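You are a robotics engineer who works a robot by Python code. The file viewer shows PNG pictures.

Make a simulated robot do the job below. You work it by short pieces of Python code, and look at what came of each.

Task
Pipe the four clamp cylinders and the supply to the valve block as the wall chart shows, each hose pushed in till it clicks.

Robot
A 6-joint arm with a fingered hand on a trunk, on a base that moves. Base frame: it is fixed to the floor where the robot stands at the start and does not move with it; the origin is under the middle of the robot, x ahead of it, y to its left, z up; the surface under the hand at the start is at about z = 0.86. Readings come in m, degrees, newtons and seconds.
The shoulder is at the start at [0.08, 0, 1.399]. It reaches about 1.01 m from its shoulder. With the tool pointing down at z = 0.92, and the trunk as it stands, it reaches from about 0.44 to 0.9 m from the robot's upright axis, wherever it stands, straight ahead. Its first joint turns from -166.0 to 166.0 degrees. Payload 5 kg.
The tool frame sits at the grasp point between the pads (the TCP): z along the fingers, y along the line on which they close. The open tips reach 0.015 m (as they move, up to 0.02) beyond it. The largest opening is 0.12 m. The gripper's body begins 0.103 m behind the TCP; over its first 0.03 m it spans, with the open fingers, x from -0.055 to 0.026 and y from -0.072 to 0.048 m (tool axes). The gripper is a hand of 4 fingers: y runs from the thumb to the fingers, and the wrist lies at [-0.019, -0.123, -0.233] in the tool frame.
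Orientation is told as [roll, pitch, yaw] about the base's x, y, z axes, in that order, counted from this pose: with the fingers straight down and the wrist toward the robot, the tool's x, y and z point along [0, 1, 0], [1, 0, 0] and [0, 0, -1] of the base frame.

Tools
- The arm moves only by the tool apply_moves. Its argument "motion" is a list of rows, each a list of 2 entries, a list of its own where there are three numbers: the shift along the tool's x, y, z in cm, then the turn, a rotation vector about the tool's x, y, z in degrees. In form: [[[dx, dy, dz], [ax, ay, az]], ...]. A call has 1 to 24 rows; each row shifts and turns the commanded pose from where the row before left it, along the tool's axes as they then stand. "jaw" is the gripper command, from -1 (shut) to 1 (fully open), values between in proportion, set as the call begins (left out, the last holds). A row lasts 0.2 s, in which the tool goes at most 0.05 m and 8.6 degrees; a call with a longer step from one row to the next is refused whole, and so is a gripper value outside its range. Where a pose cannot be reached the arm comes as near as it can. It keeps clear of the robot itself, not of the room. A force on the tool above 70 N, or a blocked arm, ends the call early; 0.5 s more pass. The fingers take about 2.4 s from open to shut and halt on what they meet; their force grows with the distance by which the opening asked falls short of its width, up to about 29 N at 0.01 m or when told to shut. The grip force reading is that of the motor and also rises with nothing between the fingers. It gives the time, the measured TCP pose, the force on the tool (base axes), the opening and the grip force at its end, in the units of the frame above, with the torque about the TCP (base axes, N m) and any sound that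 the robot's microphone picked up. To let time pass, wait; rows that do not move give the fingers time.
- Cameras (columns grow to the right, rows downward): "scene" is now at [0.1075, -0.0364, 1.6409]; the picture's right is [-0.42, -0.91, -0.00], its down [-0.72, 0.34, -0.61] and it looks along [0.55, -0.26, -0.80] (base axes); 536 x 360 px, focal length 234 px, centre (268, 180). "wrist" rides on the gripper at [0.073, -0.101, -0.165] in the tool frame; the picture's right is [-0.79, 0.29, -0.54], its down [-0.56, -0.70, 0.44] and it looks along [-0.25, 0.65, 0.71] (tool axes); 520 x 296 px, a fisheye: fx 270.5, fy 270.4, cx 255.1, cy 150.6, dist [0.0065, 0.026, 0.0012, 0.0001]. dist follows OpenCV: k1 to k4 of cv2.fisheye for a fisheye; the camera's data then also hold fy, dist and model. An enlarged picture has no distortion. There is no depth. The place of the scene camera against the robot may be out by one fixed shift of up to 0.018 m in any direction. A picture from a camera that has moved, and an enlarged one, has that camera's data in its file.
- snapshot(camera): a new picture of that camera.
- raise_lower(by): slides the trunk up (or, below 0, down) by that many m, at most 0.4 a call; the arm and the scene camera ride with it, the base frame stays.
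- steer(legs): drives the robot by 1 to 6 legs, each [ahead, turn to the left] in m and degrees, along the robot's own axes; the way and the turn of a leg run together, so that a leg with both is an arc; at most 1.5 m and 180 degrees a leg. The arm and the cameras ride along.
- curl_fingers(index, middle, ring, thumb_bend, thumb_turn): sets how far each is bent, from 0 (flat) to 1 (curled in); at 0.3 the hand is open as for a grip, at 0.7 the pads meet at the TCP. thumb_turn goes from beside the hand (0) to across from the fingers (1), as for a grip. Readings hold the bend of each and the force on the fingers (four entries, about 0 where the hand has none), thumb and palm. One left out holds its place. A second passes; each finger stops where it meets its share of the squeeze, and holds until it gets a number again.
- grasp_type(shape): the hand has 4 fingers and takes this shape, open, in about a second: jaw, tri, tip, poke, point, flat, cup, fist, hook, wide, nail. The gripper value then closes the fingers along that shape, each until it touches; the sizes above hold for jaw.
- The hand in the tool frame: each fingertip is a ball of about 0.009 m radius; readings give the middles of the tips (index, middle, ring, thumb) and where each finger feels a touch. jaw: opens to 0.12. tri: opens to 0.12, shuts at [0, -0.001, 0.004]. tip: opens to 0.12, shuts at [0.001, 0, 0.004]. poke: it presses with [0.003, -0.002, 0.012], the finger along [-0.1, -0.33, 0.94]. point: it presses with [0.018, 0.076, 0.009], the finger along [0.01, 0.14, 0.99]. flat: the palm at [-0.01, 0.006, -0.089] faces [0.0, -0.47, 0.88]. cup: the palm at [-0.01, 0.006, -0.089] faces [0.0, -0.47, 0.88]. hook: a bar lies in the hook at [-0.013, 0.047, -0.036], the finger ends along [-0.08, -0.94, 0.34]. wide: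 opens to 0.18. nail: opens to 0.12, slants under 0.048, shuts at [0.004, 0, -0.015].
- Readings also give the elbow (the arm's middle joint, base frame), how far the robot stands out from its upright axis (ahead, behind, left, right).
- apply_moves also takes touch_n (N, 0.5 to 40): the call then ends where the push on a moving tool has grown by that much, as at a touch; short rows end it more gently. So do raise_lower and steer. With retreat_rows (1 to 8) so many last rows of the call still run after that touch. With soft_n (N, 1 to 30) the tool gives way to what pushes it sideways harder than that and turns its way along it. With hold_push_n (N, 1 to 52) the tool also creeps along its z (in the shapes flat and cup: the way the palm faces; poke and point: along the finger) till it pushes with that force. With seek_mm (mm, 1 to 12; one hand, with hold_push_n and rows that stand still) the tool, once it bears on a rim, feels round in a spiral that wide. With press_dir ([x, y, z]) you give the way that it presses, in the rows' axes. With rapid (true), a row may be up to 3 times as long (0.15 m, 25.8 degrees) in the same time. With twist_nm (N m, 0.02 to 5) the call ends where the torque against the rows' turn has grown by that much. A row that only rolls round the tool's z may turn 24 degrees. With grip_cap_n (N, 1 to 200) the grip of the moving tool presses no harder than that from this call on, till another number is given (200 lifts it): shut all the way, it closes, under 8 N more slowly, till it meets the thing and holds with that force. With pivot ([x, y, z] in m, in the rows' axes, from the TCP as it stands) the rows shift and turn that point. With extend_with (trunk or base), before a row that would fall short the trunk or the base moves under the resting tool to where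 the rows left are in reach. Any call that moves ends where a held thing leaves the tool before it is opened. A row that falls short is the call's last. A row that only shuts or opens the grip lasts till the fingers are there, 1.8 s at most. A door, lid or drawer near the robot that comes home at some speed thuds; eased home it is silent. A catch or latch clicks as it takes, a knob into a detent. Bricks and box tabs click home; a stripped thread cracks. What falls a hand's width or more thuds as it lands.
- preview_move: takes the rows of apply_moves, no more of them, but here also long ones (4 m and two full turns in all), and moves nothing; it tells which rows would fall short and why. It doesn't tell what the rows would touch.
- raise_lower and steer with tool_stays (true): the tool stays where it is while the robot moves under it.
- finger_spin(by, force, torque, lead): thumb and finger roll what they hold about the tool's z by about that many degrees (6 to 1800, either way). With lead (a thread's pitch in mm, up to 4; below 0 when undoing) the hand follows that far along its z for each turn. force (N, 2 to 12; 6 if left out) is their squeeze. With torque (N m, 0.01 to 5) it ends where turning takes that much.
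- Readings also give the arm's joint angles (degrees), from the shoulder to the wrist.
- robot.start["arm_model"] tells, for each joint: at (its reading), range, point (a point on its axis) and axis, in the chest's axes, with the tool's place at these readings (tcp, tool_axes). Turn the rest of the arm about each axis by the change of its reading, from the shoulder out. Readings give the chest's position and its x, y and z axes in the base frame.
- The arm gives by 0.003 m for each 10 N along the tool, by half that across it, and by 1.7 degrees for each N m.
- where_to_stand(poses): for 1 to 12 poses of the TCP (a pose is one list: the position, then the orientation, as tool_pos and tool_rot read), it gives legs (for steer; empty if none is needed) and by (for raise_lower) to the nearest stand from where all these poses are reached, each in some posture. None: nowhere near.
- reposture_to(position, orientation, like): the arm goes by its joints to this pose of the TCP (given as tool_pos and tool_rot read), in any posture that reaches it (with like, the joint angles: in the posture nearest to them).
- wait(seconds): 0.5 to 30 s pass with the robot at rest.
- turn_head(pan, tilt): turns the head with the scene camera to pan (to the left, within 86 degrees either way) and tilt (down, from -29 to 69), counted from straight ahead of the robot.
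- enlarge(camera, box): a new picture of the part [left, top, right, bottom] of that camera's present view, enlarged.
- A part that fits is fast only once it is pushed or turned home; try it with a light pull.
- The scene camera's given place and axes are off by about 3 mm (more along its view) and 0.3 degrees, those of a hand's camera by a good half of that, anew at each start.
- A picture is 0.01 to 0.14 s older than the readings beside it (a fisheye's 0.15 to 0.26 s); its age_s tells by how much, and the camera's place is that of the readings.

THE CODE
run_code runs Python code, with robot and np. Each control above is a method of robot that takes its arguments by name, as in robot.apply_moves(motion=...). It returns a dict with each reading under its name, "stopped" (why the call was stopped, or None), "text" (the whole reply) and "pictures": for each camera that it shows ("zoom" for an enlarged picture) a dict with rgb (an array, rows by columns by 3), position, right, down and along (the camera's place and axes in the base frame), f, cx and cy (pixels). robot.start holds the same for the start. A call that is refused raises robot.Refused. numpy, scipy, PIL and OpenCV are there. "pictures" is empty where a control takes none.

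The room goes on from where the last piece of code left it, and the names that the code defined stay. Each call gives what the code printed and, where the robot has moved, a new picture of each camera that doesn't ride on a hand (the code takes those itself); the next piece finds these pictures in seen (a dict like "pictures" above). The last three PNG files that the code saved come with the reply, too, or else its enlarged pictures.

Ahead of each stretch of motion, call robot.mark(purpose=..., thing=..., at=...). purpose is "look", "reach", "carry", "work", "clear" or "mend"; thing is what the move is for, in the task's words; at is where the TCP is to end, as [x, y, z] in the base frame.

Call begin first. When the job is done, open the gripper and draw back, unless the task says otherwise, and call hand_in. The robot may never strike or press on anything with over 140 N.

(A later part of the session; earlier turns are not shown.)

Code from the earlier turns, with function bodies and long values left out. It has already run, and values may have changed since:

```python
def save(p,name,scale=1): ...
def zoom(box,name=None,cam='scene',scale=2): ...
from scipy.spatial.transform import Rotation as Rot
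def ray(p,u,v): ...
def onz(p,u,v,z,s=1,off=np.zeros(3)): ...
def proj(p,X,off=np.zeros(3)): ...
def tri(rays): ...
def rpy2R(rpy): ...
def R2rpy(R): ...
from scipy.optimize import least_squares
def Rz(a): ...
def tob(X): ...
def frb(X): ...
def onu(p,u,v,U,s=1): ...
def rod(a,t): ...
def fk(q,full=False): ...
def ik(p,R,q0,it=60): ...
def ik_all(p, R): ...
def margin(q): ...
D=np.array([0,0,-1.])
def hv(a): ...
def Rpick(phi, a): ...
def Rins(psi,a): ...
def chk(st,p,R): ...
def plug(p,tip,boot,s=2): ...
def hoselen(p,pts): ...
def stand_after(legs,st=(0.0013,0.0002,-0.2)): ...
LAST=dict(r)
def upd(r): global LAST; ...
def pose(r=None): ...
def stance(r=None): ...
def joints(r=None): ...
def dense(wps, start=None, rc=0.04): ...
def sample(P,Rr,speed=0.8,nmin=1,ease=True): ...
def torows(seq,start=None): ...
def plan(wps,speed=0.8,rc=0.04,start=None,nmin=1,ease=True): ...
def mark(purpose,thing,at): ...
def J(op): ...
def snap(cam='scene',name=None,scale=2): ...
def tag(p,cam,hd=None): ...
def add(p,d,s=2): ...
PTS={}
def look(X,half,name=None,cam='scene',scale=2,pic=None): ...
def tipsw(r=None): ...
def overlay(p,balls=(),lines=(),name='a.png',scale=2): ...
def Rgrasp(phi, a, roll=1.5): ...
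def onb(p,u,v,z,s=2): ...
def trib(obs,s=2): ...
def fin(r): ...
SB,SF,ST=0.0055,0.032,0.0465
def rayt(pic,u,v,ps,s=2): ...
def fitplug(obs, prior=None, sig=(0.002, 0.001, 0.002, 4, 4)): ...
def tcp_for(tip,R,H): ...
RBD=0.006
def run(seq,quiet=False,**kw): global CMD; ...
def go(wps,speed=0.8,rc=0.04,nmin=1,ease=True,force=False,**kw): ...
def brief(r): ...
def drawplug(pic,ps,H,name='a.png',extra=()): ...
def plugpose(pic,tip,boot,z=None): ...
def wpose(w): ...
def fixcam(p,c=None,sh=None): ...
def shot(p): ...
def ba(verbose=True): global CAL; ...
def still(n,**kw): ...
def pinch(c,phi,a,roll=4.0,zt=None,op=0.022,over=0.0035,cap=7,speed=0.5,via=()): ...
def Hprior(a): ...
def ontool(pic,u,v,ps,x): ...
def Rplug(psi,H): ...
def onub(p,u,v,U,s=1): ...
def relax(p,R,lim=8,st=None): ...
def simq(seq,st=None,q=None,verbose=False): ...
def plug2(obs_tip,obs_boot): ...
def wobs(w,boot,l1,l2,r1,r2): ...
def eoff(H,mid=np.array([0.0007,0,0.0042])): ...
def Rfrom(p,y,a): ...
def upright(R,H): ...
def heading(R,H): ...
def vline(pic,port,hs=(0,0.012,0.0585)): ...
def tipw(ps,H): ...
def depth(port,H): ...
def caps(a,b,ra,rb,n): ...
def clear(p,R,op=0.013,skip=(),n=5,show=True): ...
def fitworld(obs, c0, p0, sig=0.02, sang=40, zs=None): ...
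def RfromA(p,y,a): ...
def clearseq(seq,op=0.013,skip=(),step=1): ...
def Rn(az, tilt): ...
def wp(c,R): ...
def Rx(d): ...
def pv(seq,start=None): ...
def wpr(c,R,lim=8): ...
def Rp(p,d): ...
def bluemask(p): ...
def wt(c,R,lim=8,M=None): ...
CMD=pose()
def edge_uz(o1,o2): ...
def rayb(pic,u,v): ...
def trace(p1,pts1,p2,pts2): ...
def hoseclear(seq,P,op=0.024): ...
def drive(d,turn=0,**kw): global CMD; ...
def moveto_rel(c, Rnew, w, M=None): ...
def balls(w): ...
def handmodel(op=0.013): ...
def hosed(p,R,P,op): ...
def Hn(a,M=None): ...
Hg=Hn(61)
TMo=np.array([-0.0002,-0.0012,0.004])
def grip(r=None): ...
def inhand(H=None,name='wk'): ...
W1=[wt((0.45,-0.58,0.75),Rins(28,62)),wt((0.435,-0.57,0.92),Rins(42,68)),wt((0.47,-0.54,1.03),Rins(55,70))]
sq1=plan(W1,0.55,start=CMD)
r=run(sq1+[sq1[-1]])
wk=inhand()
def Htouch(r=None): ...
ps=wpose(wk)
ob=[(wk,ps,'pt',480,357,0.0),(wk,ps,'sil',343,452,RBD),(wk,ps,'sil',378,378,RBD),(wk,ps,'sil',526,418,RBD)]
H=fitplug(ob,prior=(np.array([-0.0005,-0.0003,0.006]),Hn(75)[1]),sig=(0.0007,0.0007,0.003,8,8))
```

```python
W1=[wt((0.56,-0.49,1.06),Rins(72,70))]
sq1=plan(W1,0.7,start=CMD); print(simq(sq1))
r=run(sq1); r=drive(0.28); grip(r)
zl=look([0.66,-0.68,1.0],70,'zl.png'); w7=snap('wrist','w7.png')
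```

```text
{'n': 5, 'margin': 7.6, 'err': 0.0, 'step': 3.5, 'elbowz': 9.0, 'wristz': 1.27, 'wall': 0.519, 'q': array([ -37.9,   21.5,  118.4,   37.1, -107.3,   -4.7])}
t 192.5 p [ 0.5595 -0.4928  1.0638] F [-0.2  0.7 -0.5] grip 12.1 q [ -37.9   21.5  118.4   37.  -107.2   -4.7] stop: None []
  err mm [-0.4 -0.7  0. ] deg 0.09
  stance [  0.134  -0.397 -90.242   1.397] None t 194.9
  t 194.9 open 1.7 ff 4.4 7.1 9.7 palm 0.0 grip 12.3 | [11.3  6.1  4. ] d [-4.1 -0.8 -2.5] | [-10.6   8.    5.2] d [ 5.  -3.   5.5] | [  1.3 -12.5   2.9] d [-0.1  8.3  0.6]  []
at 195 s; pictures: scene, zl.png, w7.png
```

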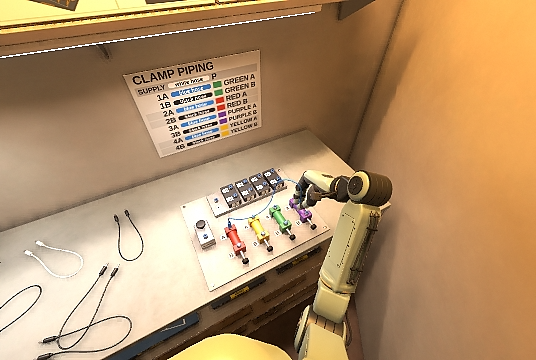

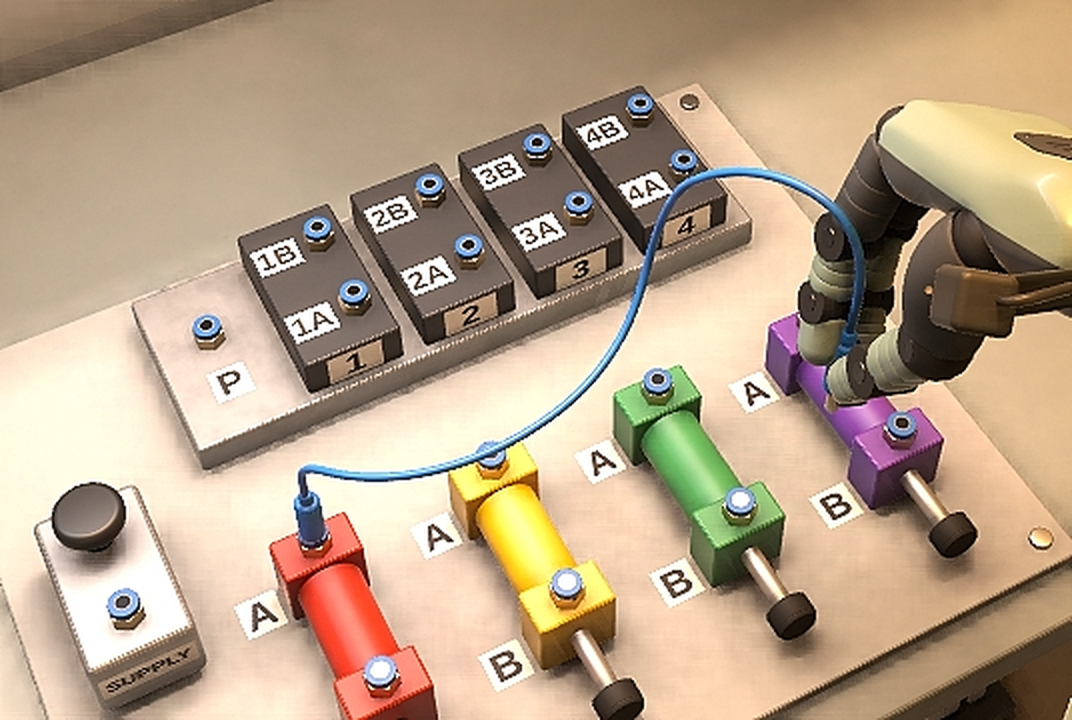

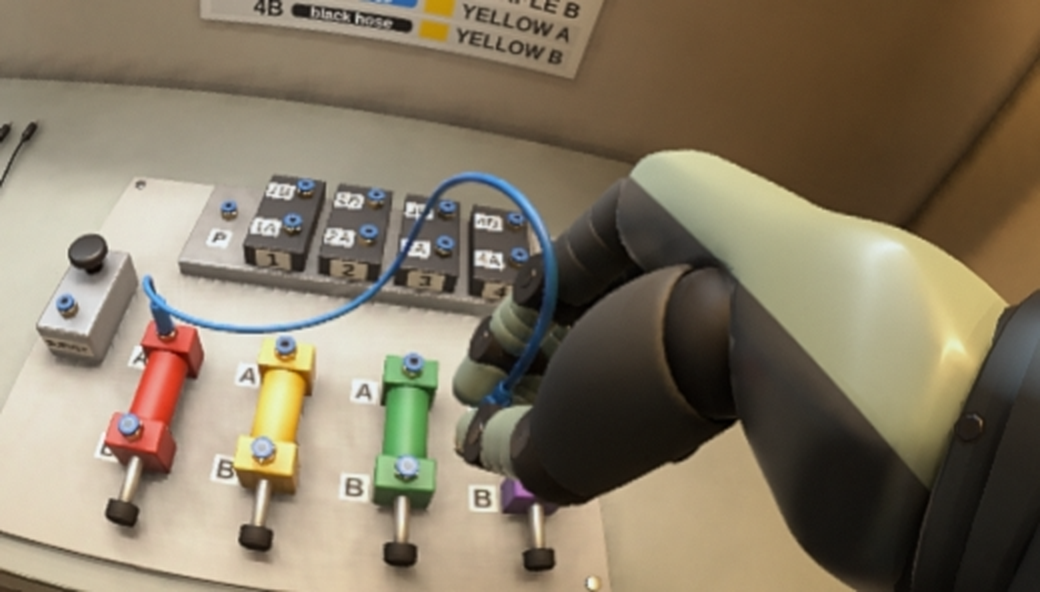

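```python
wk=inhand(H); zk=look(pose()[0]+[0,0,-0.015],14,'zk.png')
```

```text
at 198 s; pictures: wk.png, wko.png, zk.png
```

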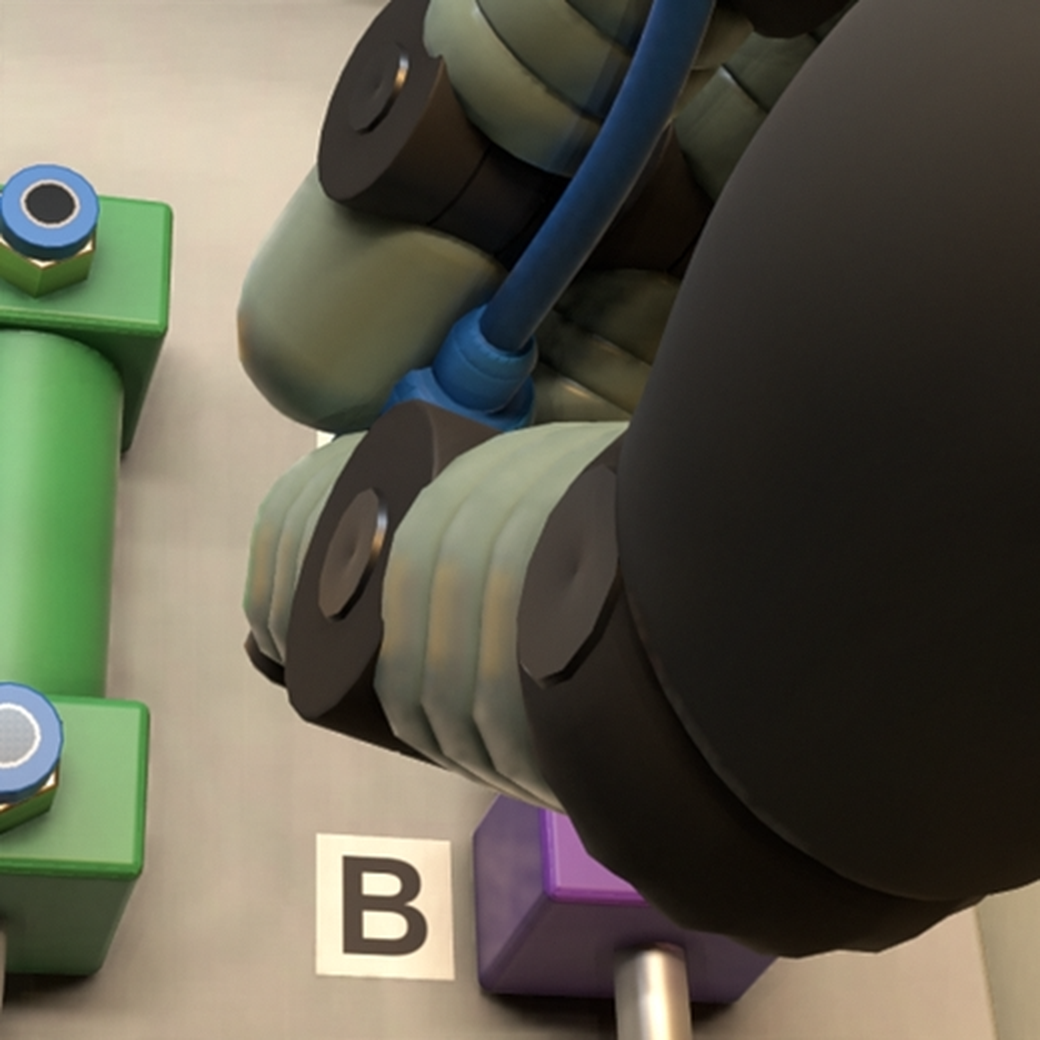

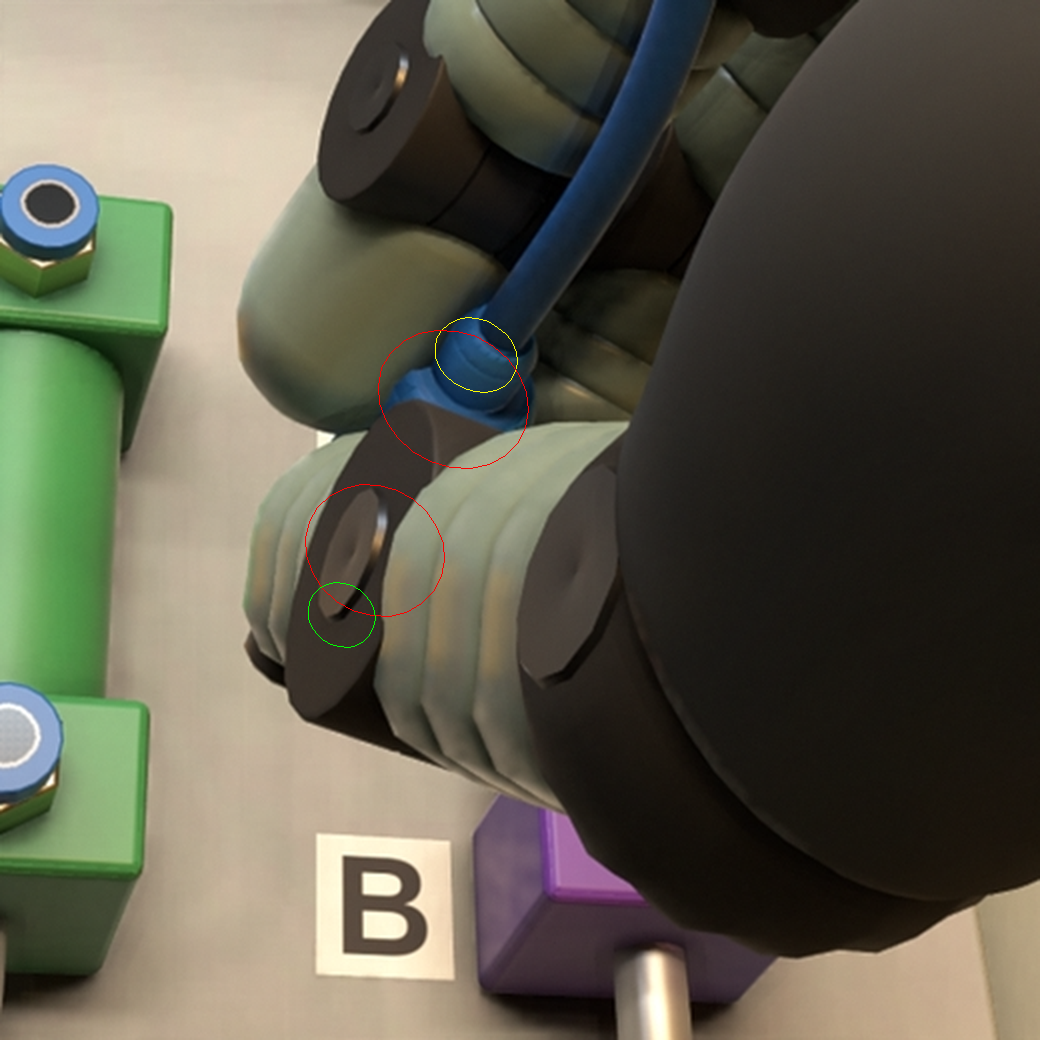

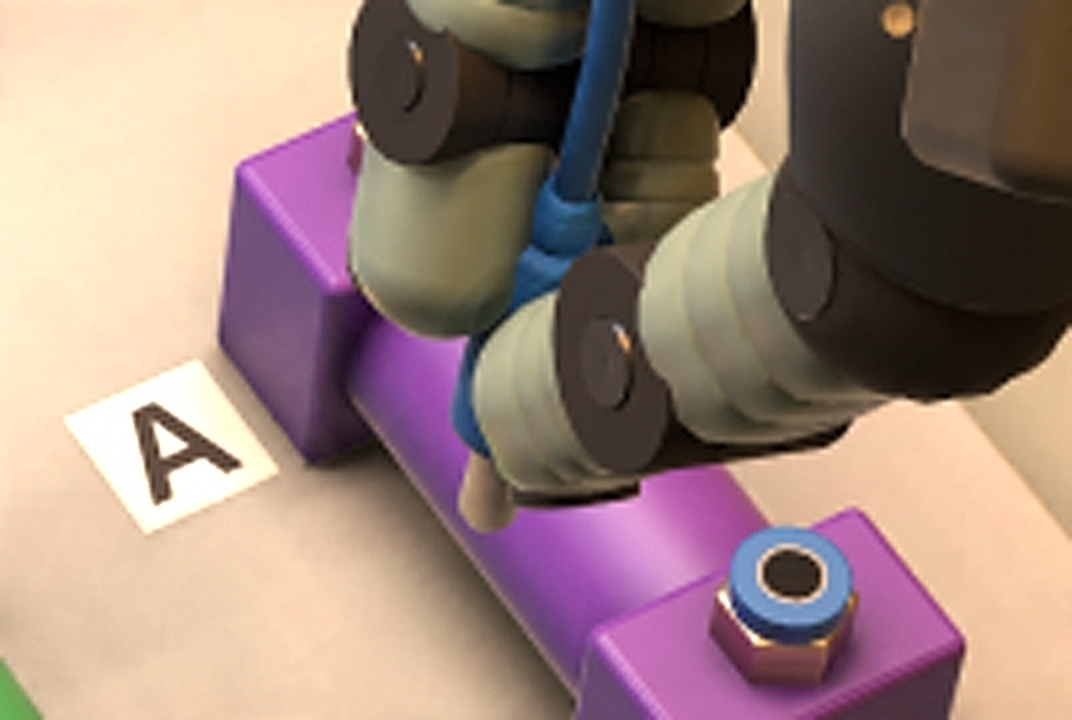

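```python
H=(np.array([-0.0005,0.0003,0.0068]),Hn(73)[1])
Ri=Rplug(112,H); hov=tcp_for(PTS['2A']+[0,0,0.015],Ri,H)
W1=[wt((0.67,-0.76,1.06),Rins(100,70)),(hov+[-0.01,-0.005,0.035],Ri),(hov,Ri)]
sq1=plan(W1,0.5,start=CMD); print(simq(sq1)); clearseq(sq1,0.003); pv(sq1)
r=run(sq1+[sq1[-1]]); grip(r)
wk=inhand(H); zk=look(PTS['2A']+[0,0,0.025],14,'zk.png'); zl=look([0.72,-0.66,1.0],65,'zl.png')
```

```text
{'n': 15, 'margin': 7.3, 'err': 0.0, 'step': 6.8, 'elbowz': 1.154, 'wristz': 1.273, 'wall': 0.335, 'q': array([-58.6,  51. ,  49.2,  38.6, -88.3, -45. ])}
  min clearance 31 mm mtip-2Afit at row 14 of 15
  preview: every row is in reach
fingertips at the last pose, as now bent (base frame): [[0.466, -0.951, 0.975], [0.468, -0.97, 0.968], [0.454, -1.015, 1.041], [0.448, -0.959, 0.974]]
t 201.9 p [ 0.7962 -0.7081  0.9753] F [ 0.4 -0.2  0. ] grip 12.2 q [-58.6  51.1  48.7  38.5 -87.7 -45.2] stop: None []
  err mm [ 0.7  0.6 -0.8] deg 0.16
  t 201.9 open 1.6 ff 4.8 7.2 9.3 palm 0.1 grip 12.2 | [10.3  5.6  4. ] d [-3.1 -0.5 -2.2] | [-10.6   8.    5.2] d [ 5.5 -3.3  4.5] | [  1.3 -12.5   2.9] d [-0.8  8.3  1.1]  []
at 203 s; pictures: scene, wko.png, zk.png, zl.png
```

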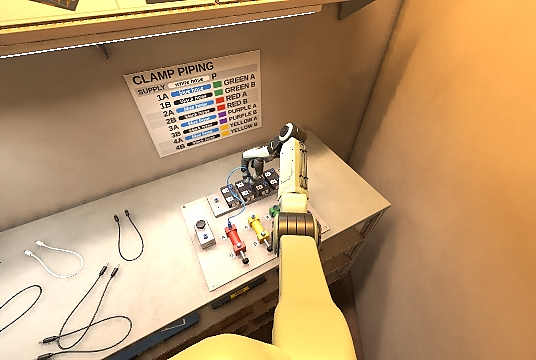

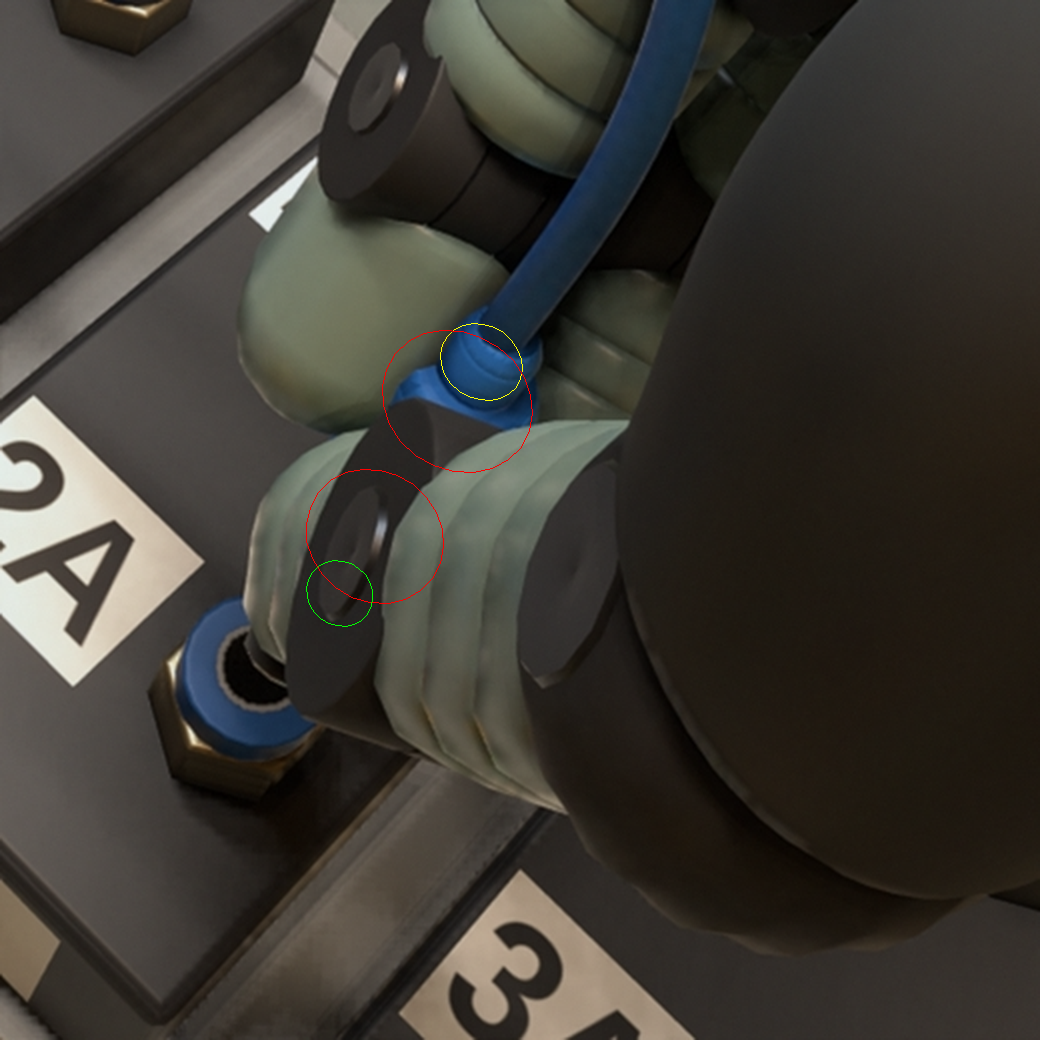

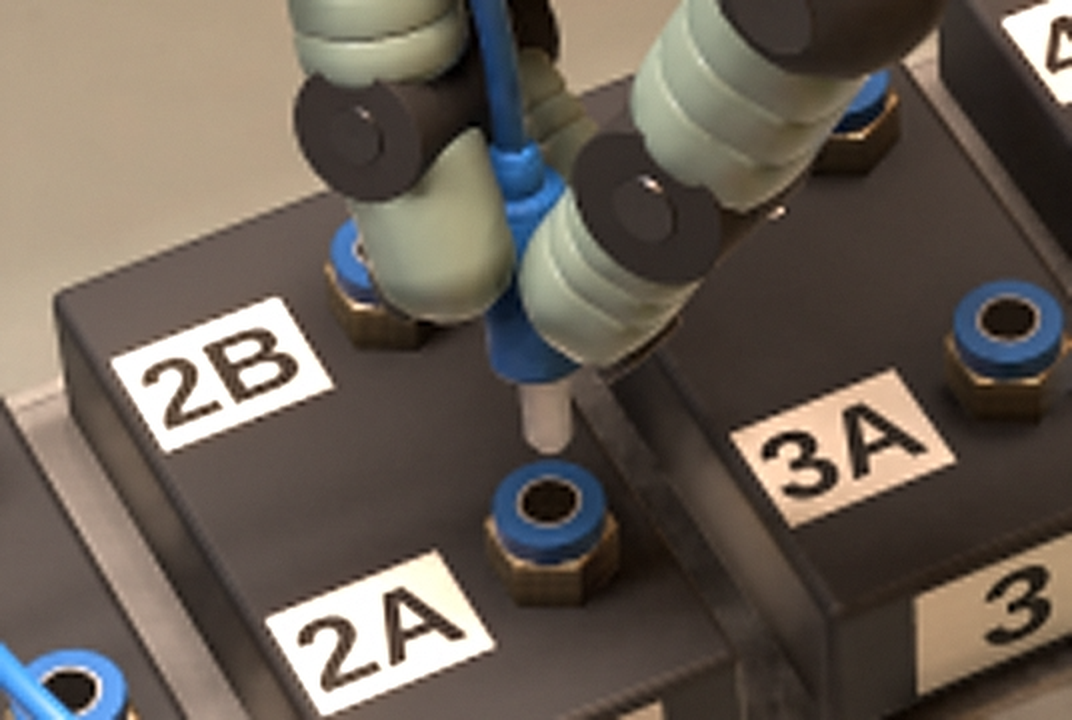

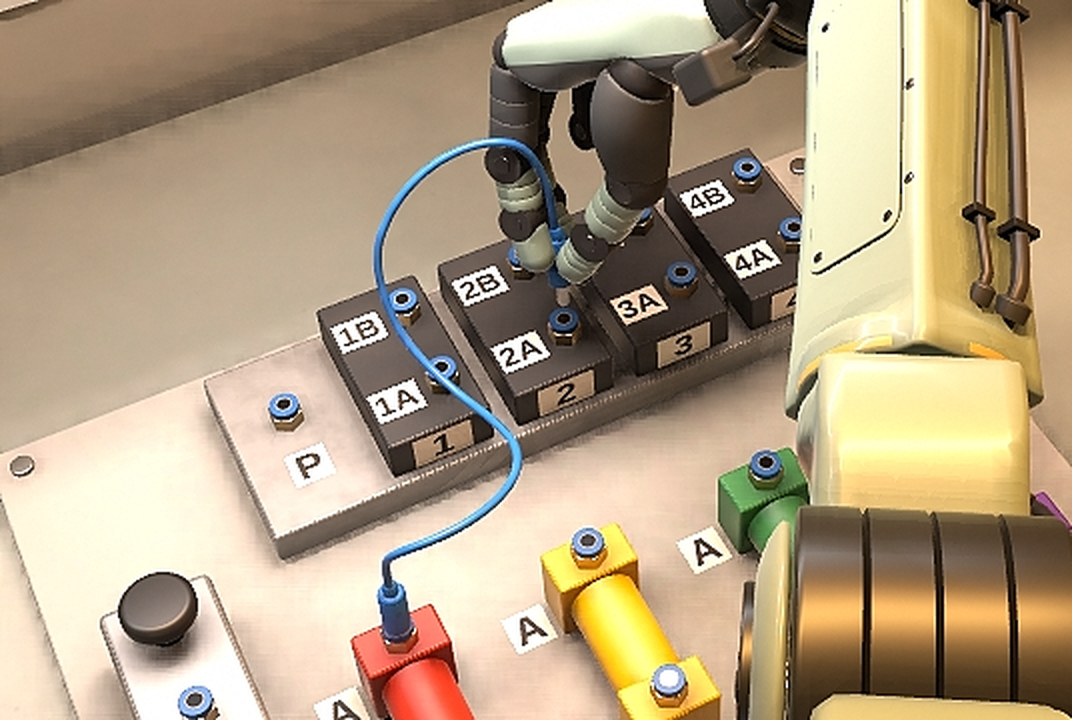

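```python
ps=wpose(wk)
print('port scene',onb(zk,548,502,0.926)-PTS['2A'],'wrist',onb(wk,266,668,0.926)-PTS['2A'],'pose diff',pose()[0]-ps[0])
def shiftpose(ps,d): return (ps[0]+d,ps[1])
ob=[(wk,ps,'pt',497,342,0.0),(wk,ps,'sil',400,388,RBD),(wk,ps,'sil',537,405,RBD),
(zk,ps,'pt',548,444,ST),(zk,ps,'pt',514,156,0.0),(zk,ps,'sil',486,322,RBD),(zk,ps,'sil',490,358,RBD),(zk,ps,'sil',521,392,0.0031),(zk,ps,'sil',524,432,0.0031),(zk,ps,'sil',570,386,0.0031),(zk,ps,'sil',573,430,0.0031)]
H2=fitplug(ob,prior=H,sig=(0.001,0.001,0.003,8,8))
drawplug(zk,ps,H2,'zko.png',extra=balls(wk)+[(PTS['2A'],0.003,'white')])
drawplug(wk,ps,H2,'wko.png',extra=[(PTS['2A'],0.003,'white')])
print('tip-port',tipw(ps,H2)-PTS['2A'],'dir',ps[1]@H2[1])
```

```text
port scene [0.0002 0.0011 0.    ] wrist [-0.0036  0.0008  0.    ] pose diff [0.0012 0.0014 0.0009]
C [-0.0015  0.0029  0.0082] a 74.5 yaw -2.9 res [-0.5  2.6  0.5  0.2 -0.4  1.1  0.6  0.1 -4.7 -3.   0.6  1.1 -0.3 -2.5 -1.5 -1.7  0.8  0.8  0.1  0.3 -0.1 -0.3]
tip-port [ 0.0005 -0.0001  0.0116] dir [-0.0576  0.0049 -0.9983]
at 203 s; pictures: zko.png, wko.png
```

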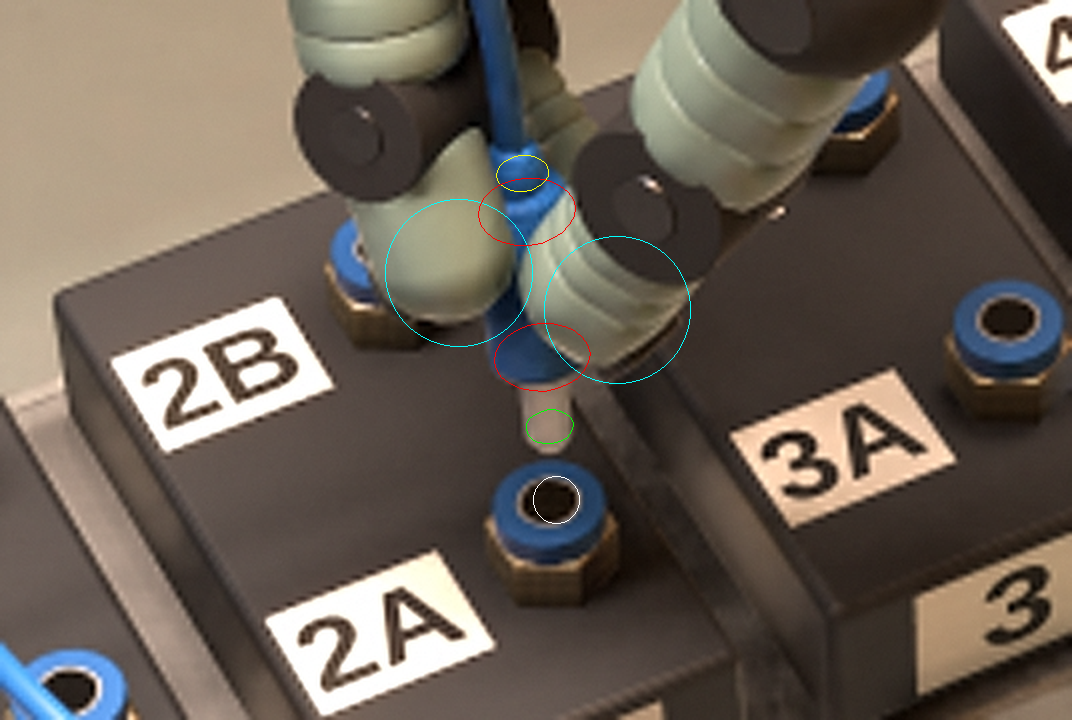

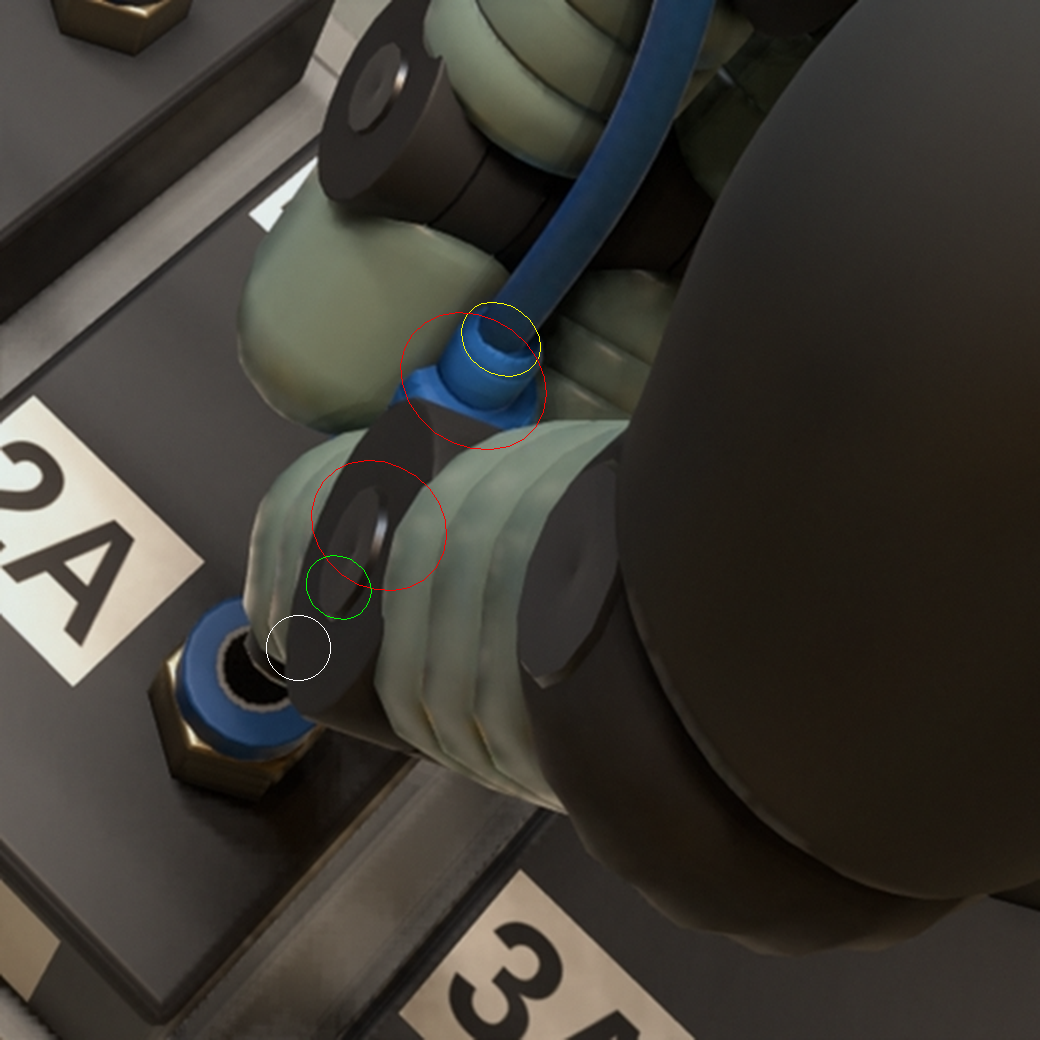

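```python
def fitins(port,w,wo,z,zo,prior,sig=(0.001,0.001,0.003,6,6),draw=True):
    # wo, zo: lists (kind,u,v,val); kinds 'pt','sil','port','ball'(val=finger index)
    P_,R_=wpose(w); C0,p0=prior; e1=np.cross([0,1,0],p0); e1/=np.linalg.norm(e1); e2=np.cross(p0,e1); ft=np.array(LAST['fingertips'])
    RS=[('w',k,*rayb(w,u,v),val) for k,u,v,val in wo]+([('z',k,*rayb(z,u,v),val) for k,u,v,val in zo] if z is not None else [])
    def un(x):
        p=p0+e1*x[3]+e2*x[4]; return C0+e1*x[0]+e2*x[1]+p0*x[2],p/np.linalg.norm(p)
    def f(x):
        C,p=un(x); dl=x[5:8]; ds=x[8:11]; Cw=P_+dl+R_@C; pw=R_@p
        r=list(x[:5]/np.array([sig[0],sig[1],sig[2],np.radians(sig[3]),np.radians(sig[4])]))+list(dl/0.002)+list(ds/0.0015)
        for cam,k,o,d,val in RS:
            o=o+(dl if cam=='w' else ds); sg=0.0003 if cam=='w' else 0.00035
            if k=='pt': r+=list(np.cross(Cw+pw*(val-0.018)-o,d)/(sg*1.5))
            elif k=='port': r+=list(np.cross(port-o,d)/sg)
            elif k=='ball': r+=list(np.cross(P_+dl+R_@ft[val]-o,d)/0.001)
            else:
                n=np.cross(d,pw); n/=np.linalg.norm(n); r.append((abs((Cw-o)@n)-val)/sg)
        return np.array(r)
    s=least_squares(f,np.zeros(11),x_scale=[.001,.001,.001,.02,.02]+[.001]*6); C,p=un(s.x); dl=s.x[5:8]
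    cov=np.linalg.pinv(s.jac.T@s.jac); tipf=lambda x:P_+x[5:8]+R_@(un(x)[0]+un(x)[1]*(ST-0.018)); Jt=np.array([(tipf(s.x+1e-6*v)-tipf(s.x))/1e-6 for v in np.eye(11)]).T
    tip=tipf(s.x); print('C',C,'a %.1f yaw %.1f'%(np.degrees(np.arctan2(p[2],-p[0])),np.degrees(np.arcsin(p[1]))),'hand',np.round(dl*1000,1),'cam',np.round(s.x[8:]*1000,1),'maxres %.1f'%np.abs(s.fun).max())
    print('tip-port mm',np.round((tip-port)*1000,1),'sd',np.round(np.sqrt(np.diag(Jt@cov@Jt.T))*1000,1),'dir',R_@p)
    if draw and z is not None: drawplug(z,(P_+dl-s.x[8:],R_),(C,p),'zko.png',extra=[(port-s.x[8:],0.003,'white')])
    return (C,p),tip,R_@p
wo=[('pt',497,342,0.0),('sil',400,388,RBD),('sil',537,405,RBD),('port',266,668,0)]
zo=[('pt',548,444,ST),('pt',514,158,0.0),('sil',486,322,RBD),('sil',490,358,RBD),('sil',521,392,0.0031),('sil',524,432,0.0031),('sil',570,386,0.0031),('sil',573,430,0.0031),('port',548,502,0),('ball',441,252,0),('ball',595,292,3)]
H2,tip,pd=fitins(PTS['2A'],wk,wo,zk,zo,H)
```

```text
C [-0.0014  0.0013  0.0088] a 75.8 yaw -6.9 hand [ 3.5 -0.7 -0.1] cam [-0.2 -1.1  0.1] maxres 4.3
tip-port mm [ 0.4 -1.3 11.2] sd [1.  0.5 1.1] dir [-0.1296  0.0001 -0.9916]
at 203 s; pictures: zko.png
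```

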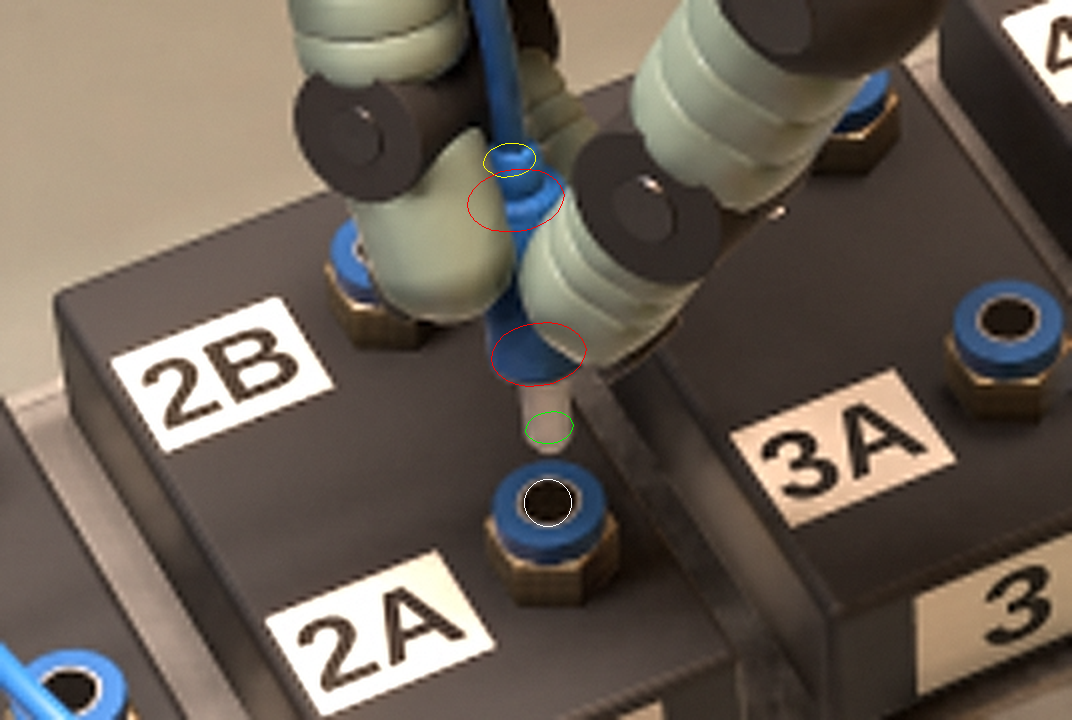

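```python
def correct(tip,pd,port,h,frac=1.0,w=None):
    # new commanded pose: plug upright, tip h above the port
    ax=np.cross(pd,D); ang=np.arcsin(min(1,np.linalg.norm(ax)))*frac; dR=Rot.from_rotvec(ax/max(np.linalg.norm(ax),1e-9)*ang).as_matrix()
    v=CMD[1]@(HH[0]+HH[1]*(ST-0.018)); tc=CMD[0]+v
    return (tc+(port+[0,0,h]-tip)-dR@v,dR@CMD[1])
HH=H2; g=correct(tip,pd,PTS['2A'],0.002,0.7)
mark('work','blue hose into valve port 2A',g[0]-[0,0,0.018])
sq1=plan([g],0.25,start=CMD,nmin=3); r=run(sq1+[g],quiet=True,grip_cap_n=14); grip(r); print(tob(r['ft_force']))
wk=inhand(); zk=look(PTS['2A']+[0,0,0.02],14,'zk.png')
```

```text
t 204.8 open 0.3 ff 2.9 6.8 6.7 palm 0.0 grip 9.9 | [11.   1.8  3. ] d [-4.7  3.1 -2.6] | [-12.6   6.6   5.4] d [ 6.8 -0.7 -0.3] | [ 2.3 -8.8  3.1] d [-1.1  6.9  0.3]  []
[-1.0086  0.3357 -0.3   ]
at 205 s; pictures: scene, wk.png, zk.png
```

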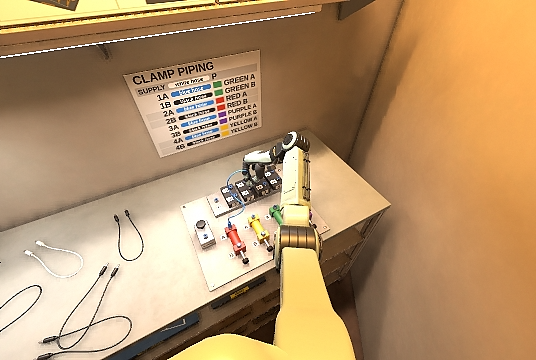

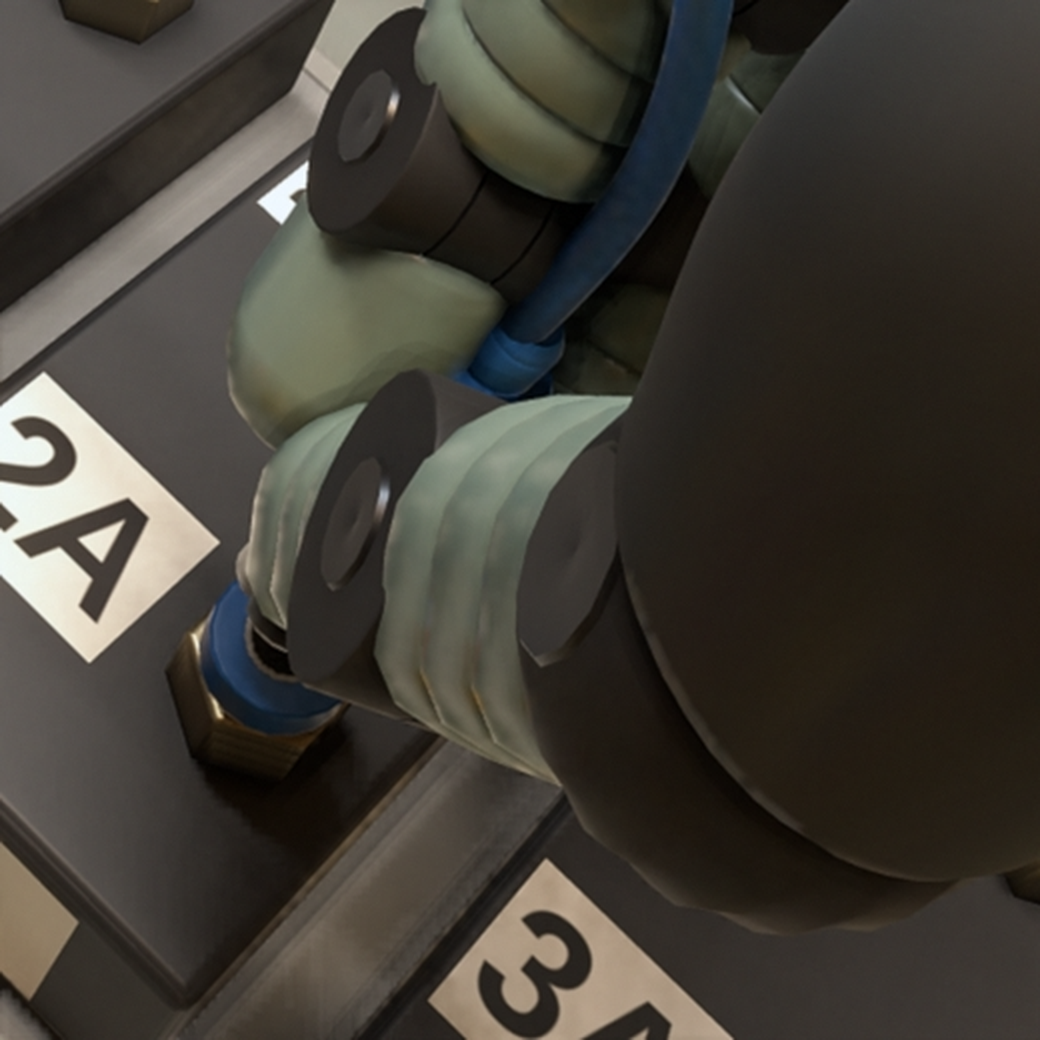

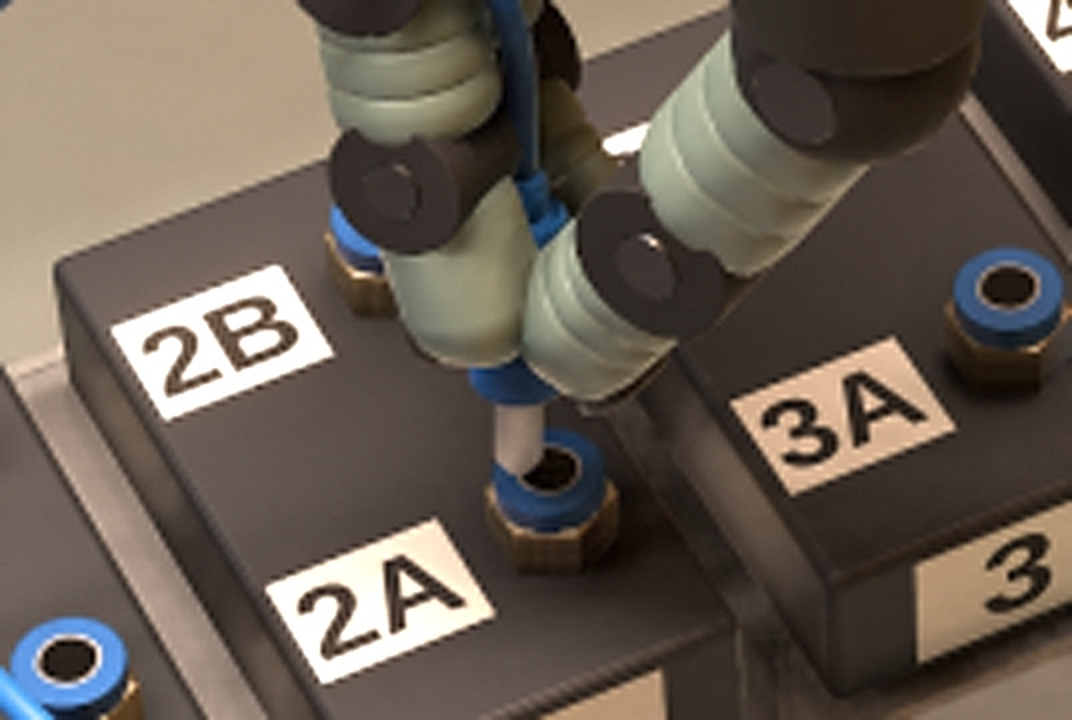

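```python
wo=[('pt',528,334,0.0),('sil',553,388,RBD),('port',289,641,0)]
zo=[('pt',519,465,ST),('pt',530,185,0.0),('sil',470,378,RBD),('sil',495,410,0.0031),('sil',496,450,0.0031),('sil',543,408,0.0031),('sil',543,445,0.0031),('port',549,468,0),('ball',464,300,0),('ball',597,325,3)]
Hp=(np.array([0.0,0.0035,0.009]),Hn(85)[1])
H2,tip,pd=fitins(PTS['2A'],wk,wo,zk,zo,Hp,sig=(0.0015,0.0015,0.002,6,6))
print(robot.snapshot(camera='wrist')['text'][:300])
```

```text
C [0.0008 0.0028 0.0081] a 83.3 yaw -7.0 hand [ 2.1 -1.1 -0.5] cam [-0.1 -0.7  0.3] maxres 2.3
tip-port mm [-0.8  4.7  4.6] sd [1.2 0.6 1.3] dir [-0.0921  0.1204 -0.9884]
taken
at 205 s; pictures: zko.png
```

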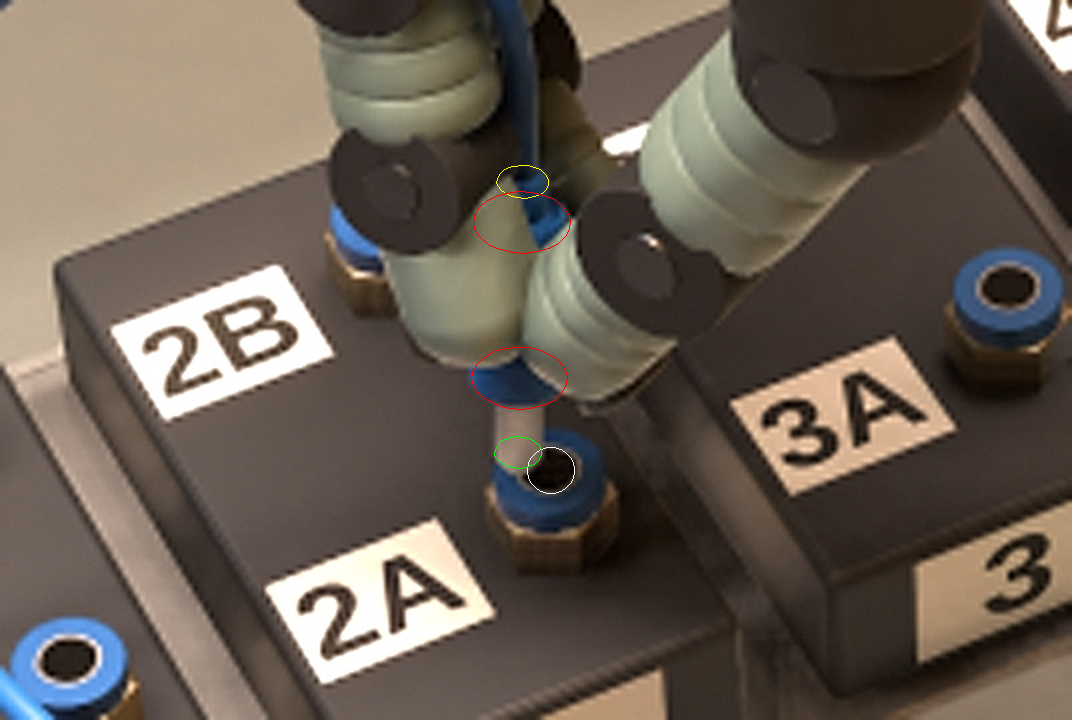

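```python
HH=H2; g=correct(tip,pd,PTS['2A'],0.001,0.85); clear(*g,0.002)
sq1=plan([(g[0]+[0,0,0.002],g[1]),g],0.3,start=CMD,nmin=4,rc=0.002); r=run(sq1+[g],quiet=True); grip(r); print(tob(r['ft_force']))
wk=inhand(); zk=look(PTS['2A']+[0,0,0.02],14,'zk.png')
```

```text
clear: ['mtip-2Afit 22', 'ttip-2Afit 22', 'itip-2Afit 25', 'ttip-valves 33', 'mtip-valves 33']
  t 206.1 open 0.3 ff 3.0 6.9 6.4 palm 0.1 grip 9.9 | [10.1  2.1  3.1] d [-3.3  2.5 -3.3] | [-12.6   6.6   5.4] d [ 6.3 -1.2 -0.8] | [ 2.3 -8.8  3.1] d [-1.1  7.   0.8]  []
[-0.7855  0.321   0.3   ]
at 206 s; pictures: scene, wk.png, zk.png
```

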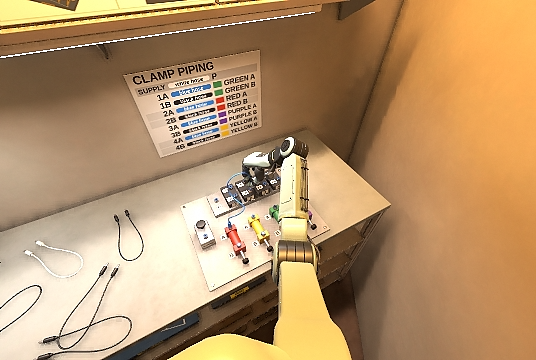

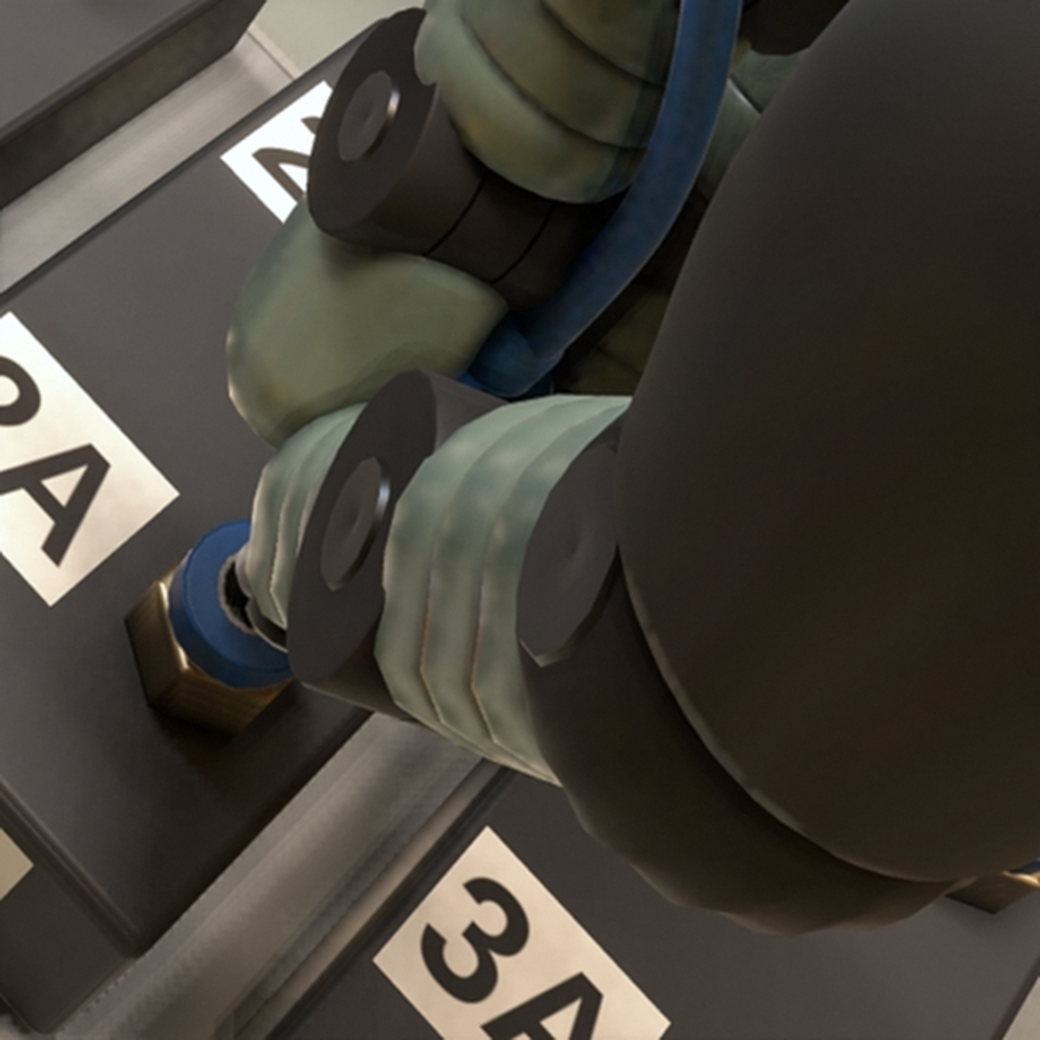

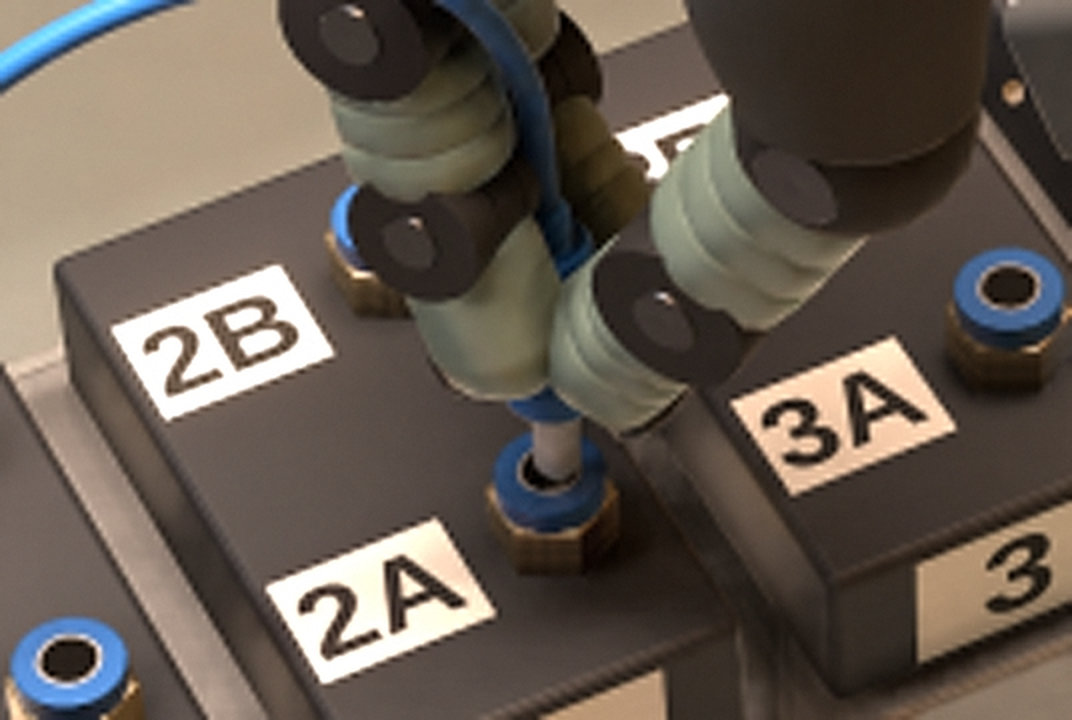

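```python
def F(r=None):
    r=r or LAST; return np.round(tob(r.get('mean force',r['ft_force'])),1)
z_top=pose()[0][2]
pa,Ra=CMD; pa=pa+[0.0001,0.001,0]
r=run([(pa,Ra)]+[(pa+[0,0,-0.003*i],Ra) for i in (1,2,3)]+[(pa+[0,0,-0.009],Ra)]*2,quiet=True); grip(r); print(F(r),'dz',(pose()[0][2]-z_top)*1000)
wk=inhand(); zk=look(PTS['2A']+[0,0,0.02],14,'zk.png')
```

```text
t 207.5 open 0.0 ff 7.3 16.2 12.5 palm 0.1 grip 13.8 | [10.5  1.5  2.8] d [-3.2  1.  -0.2] | [-10.5   6.6   5. ] d [ 5.1 -2.8  3.2] | [ 3.5 -8.2  2.1] d [-1.5  7.3  0.7]  []
[ 1.  -2.   5.1] dz -5.000000000000004
at 208 s; pictures: scene, wk.png, zk.png
```

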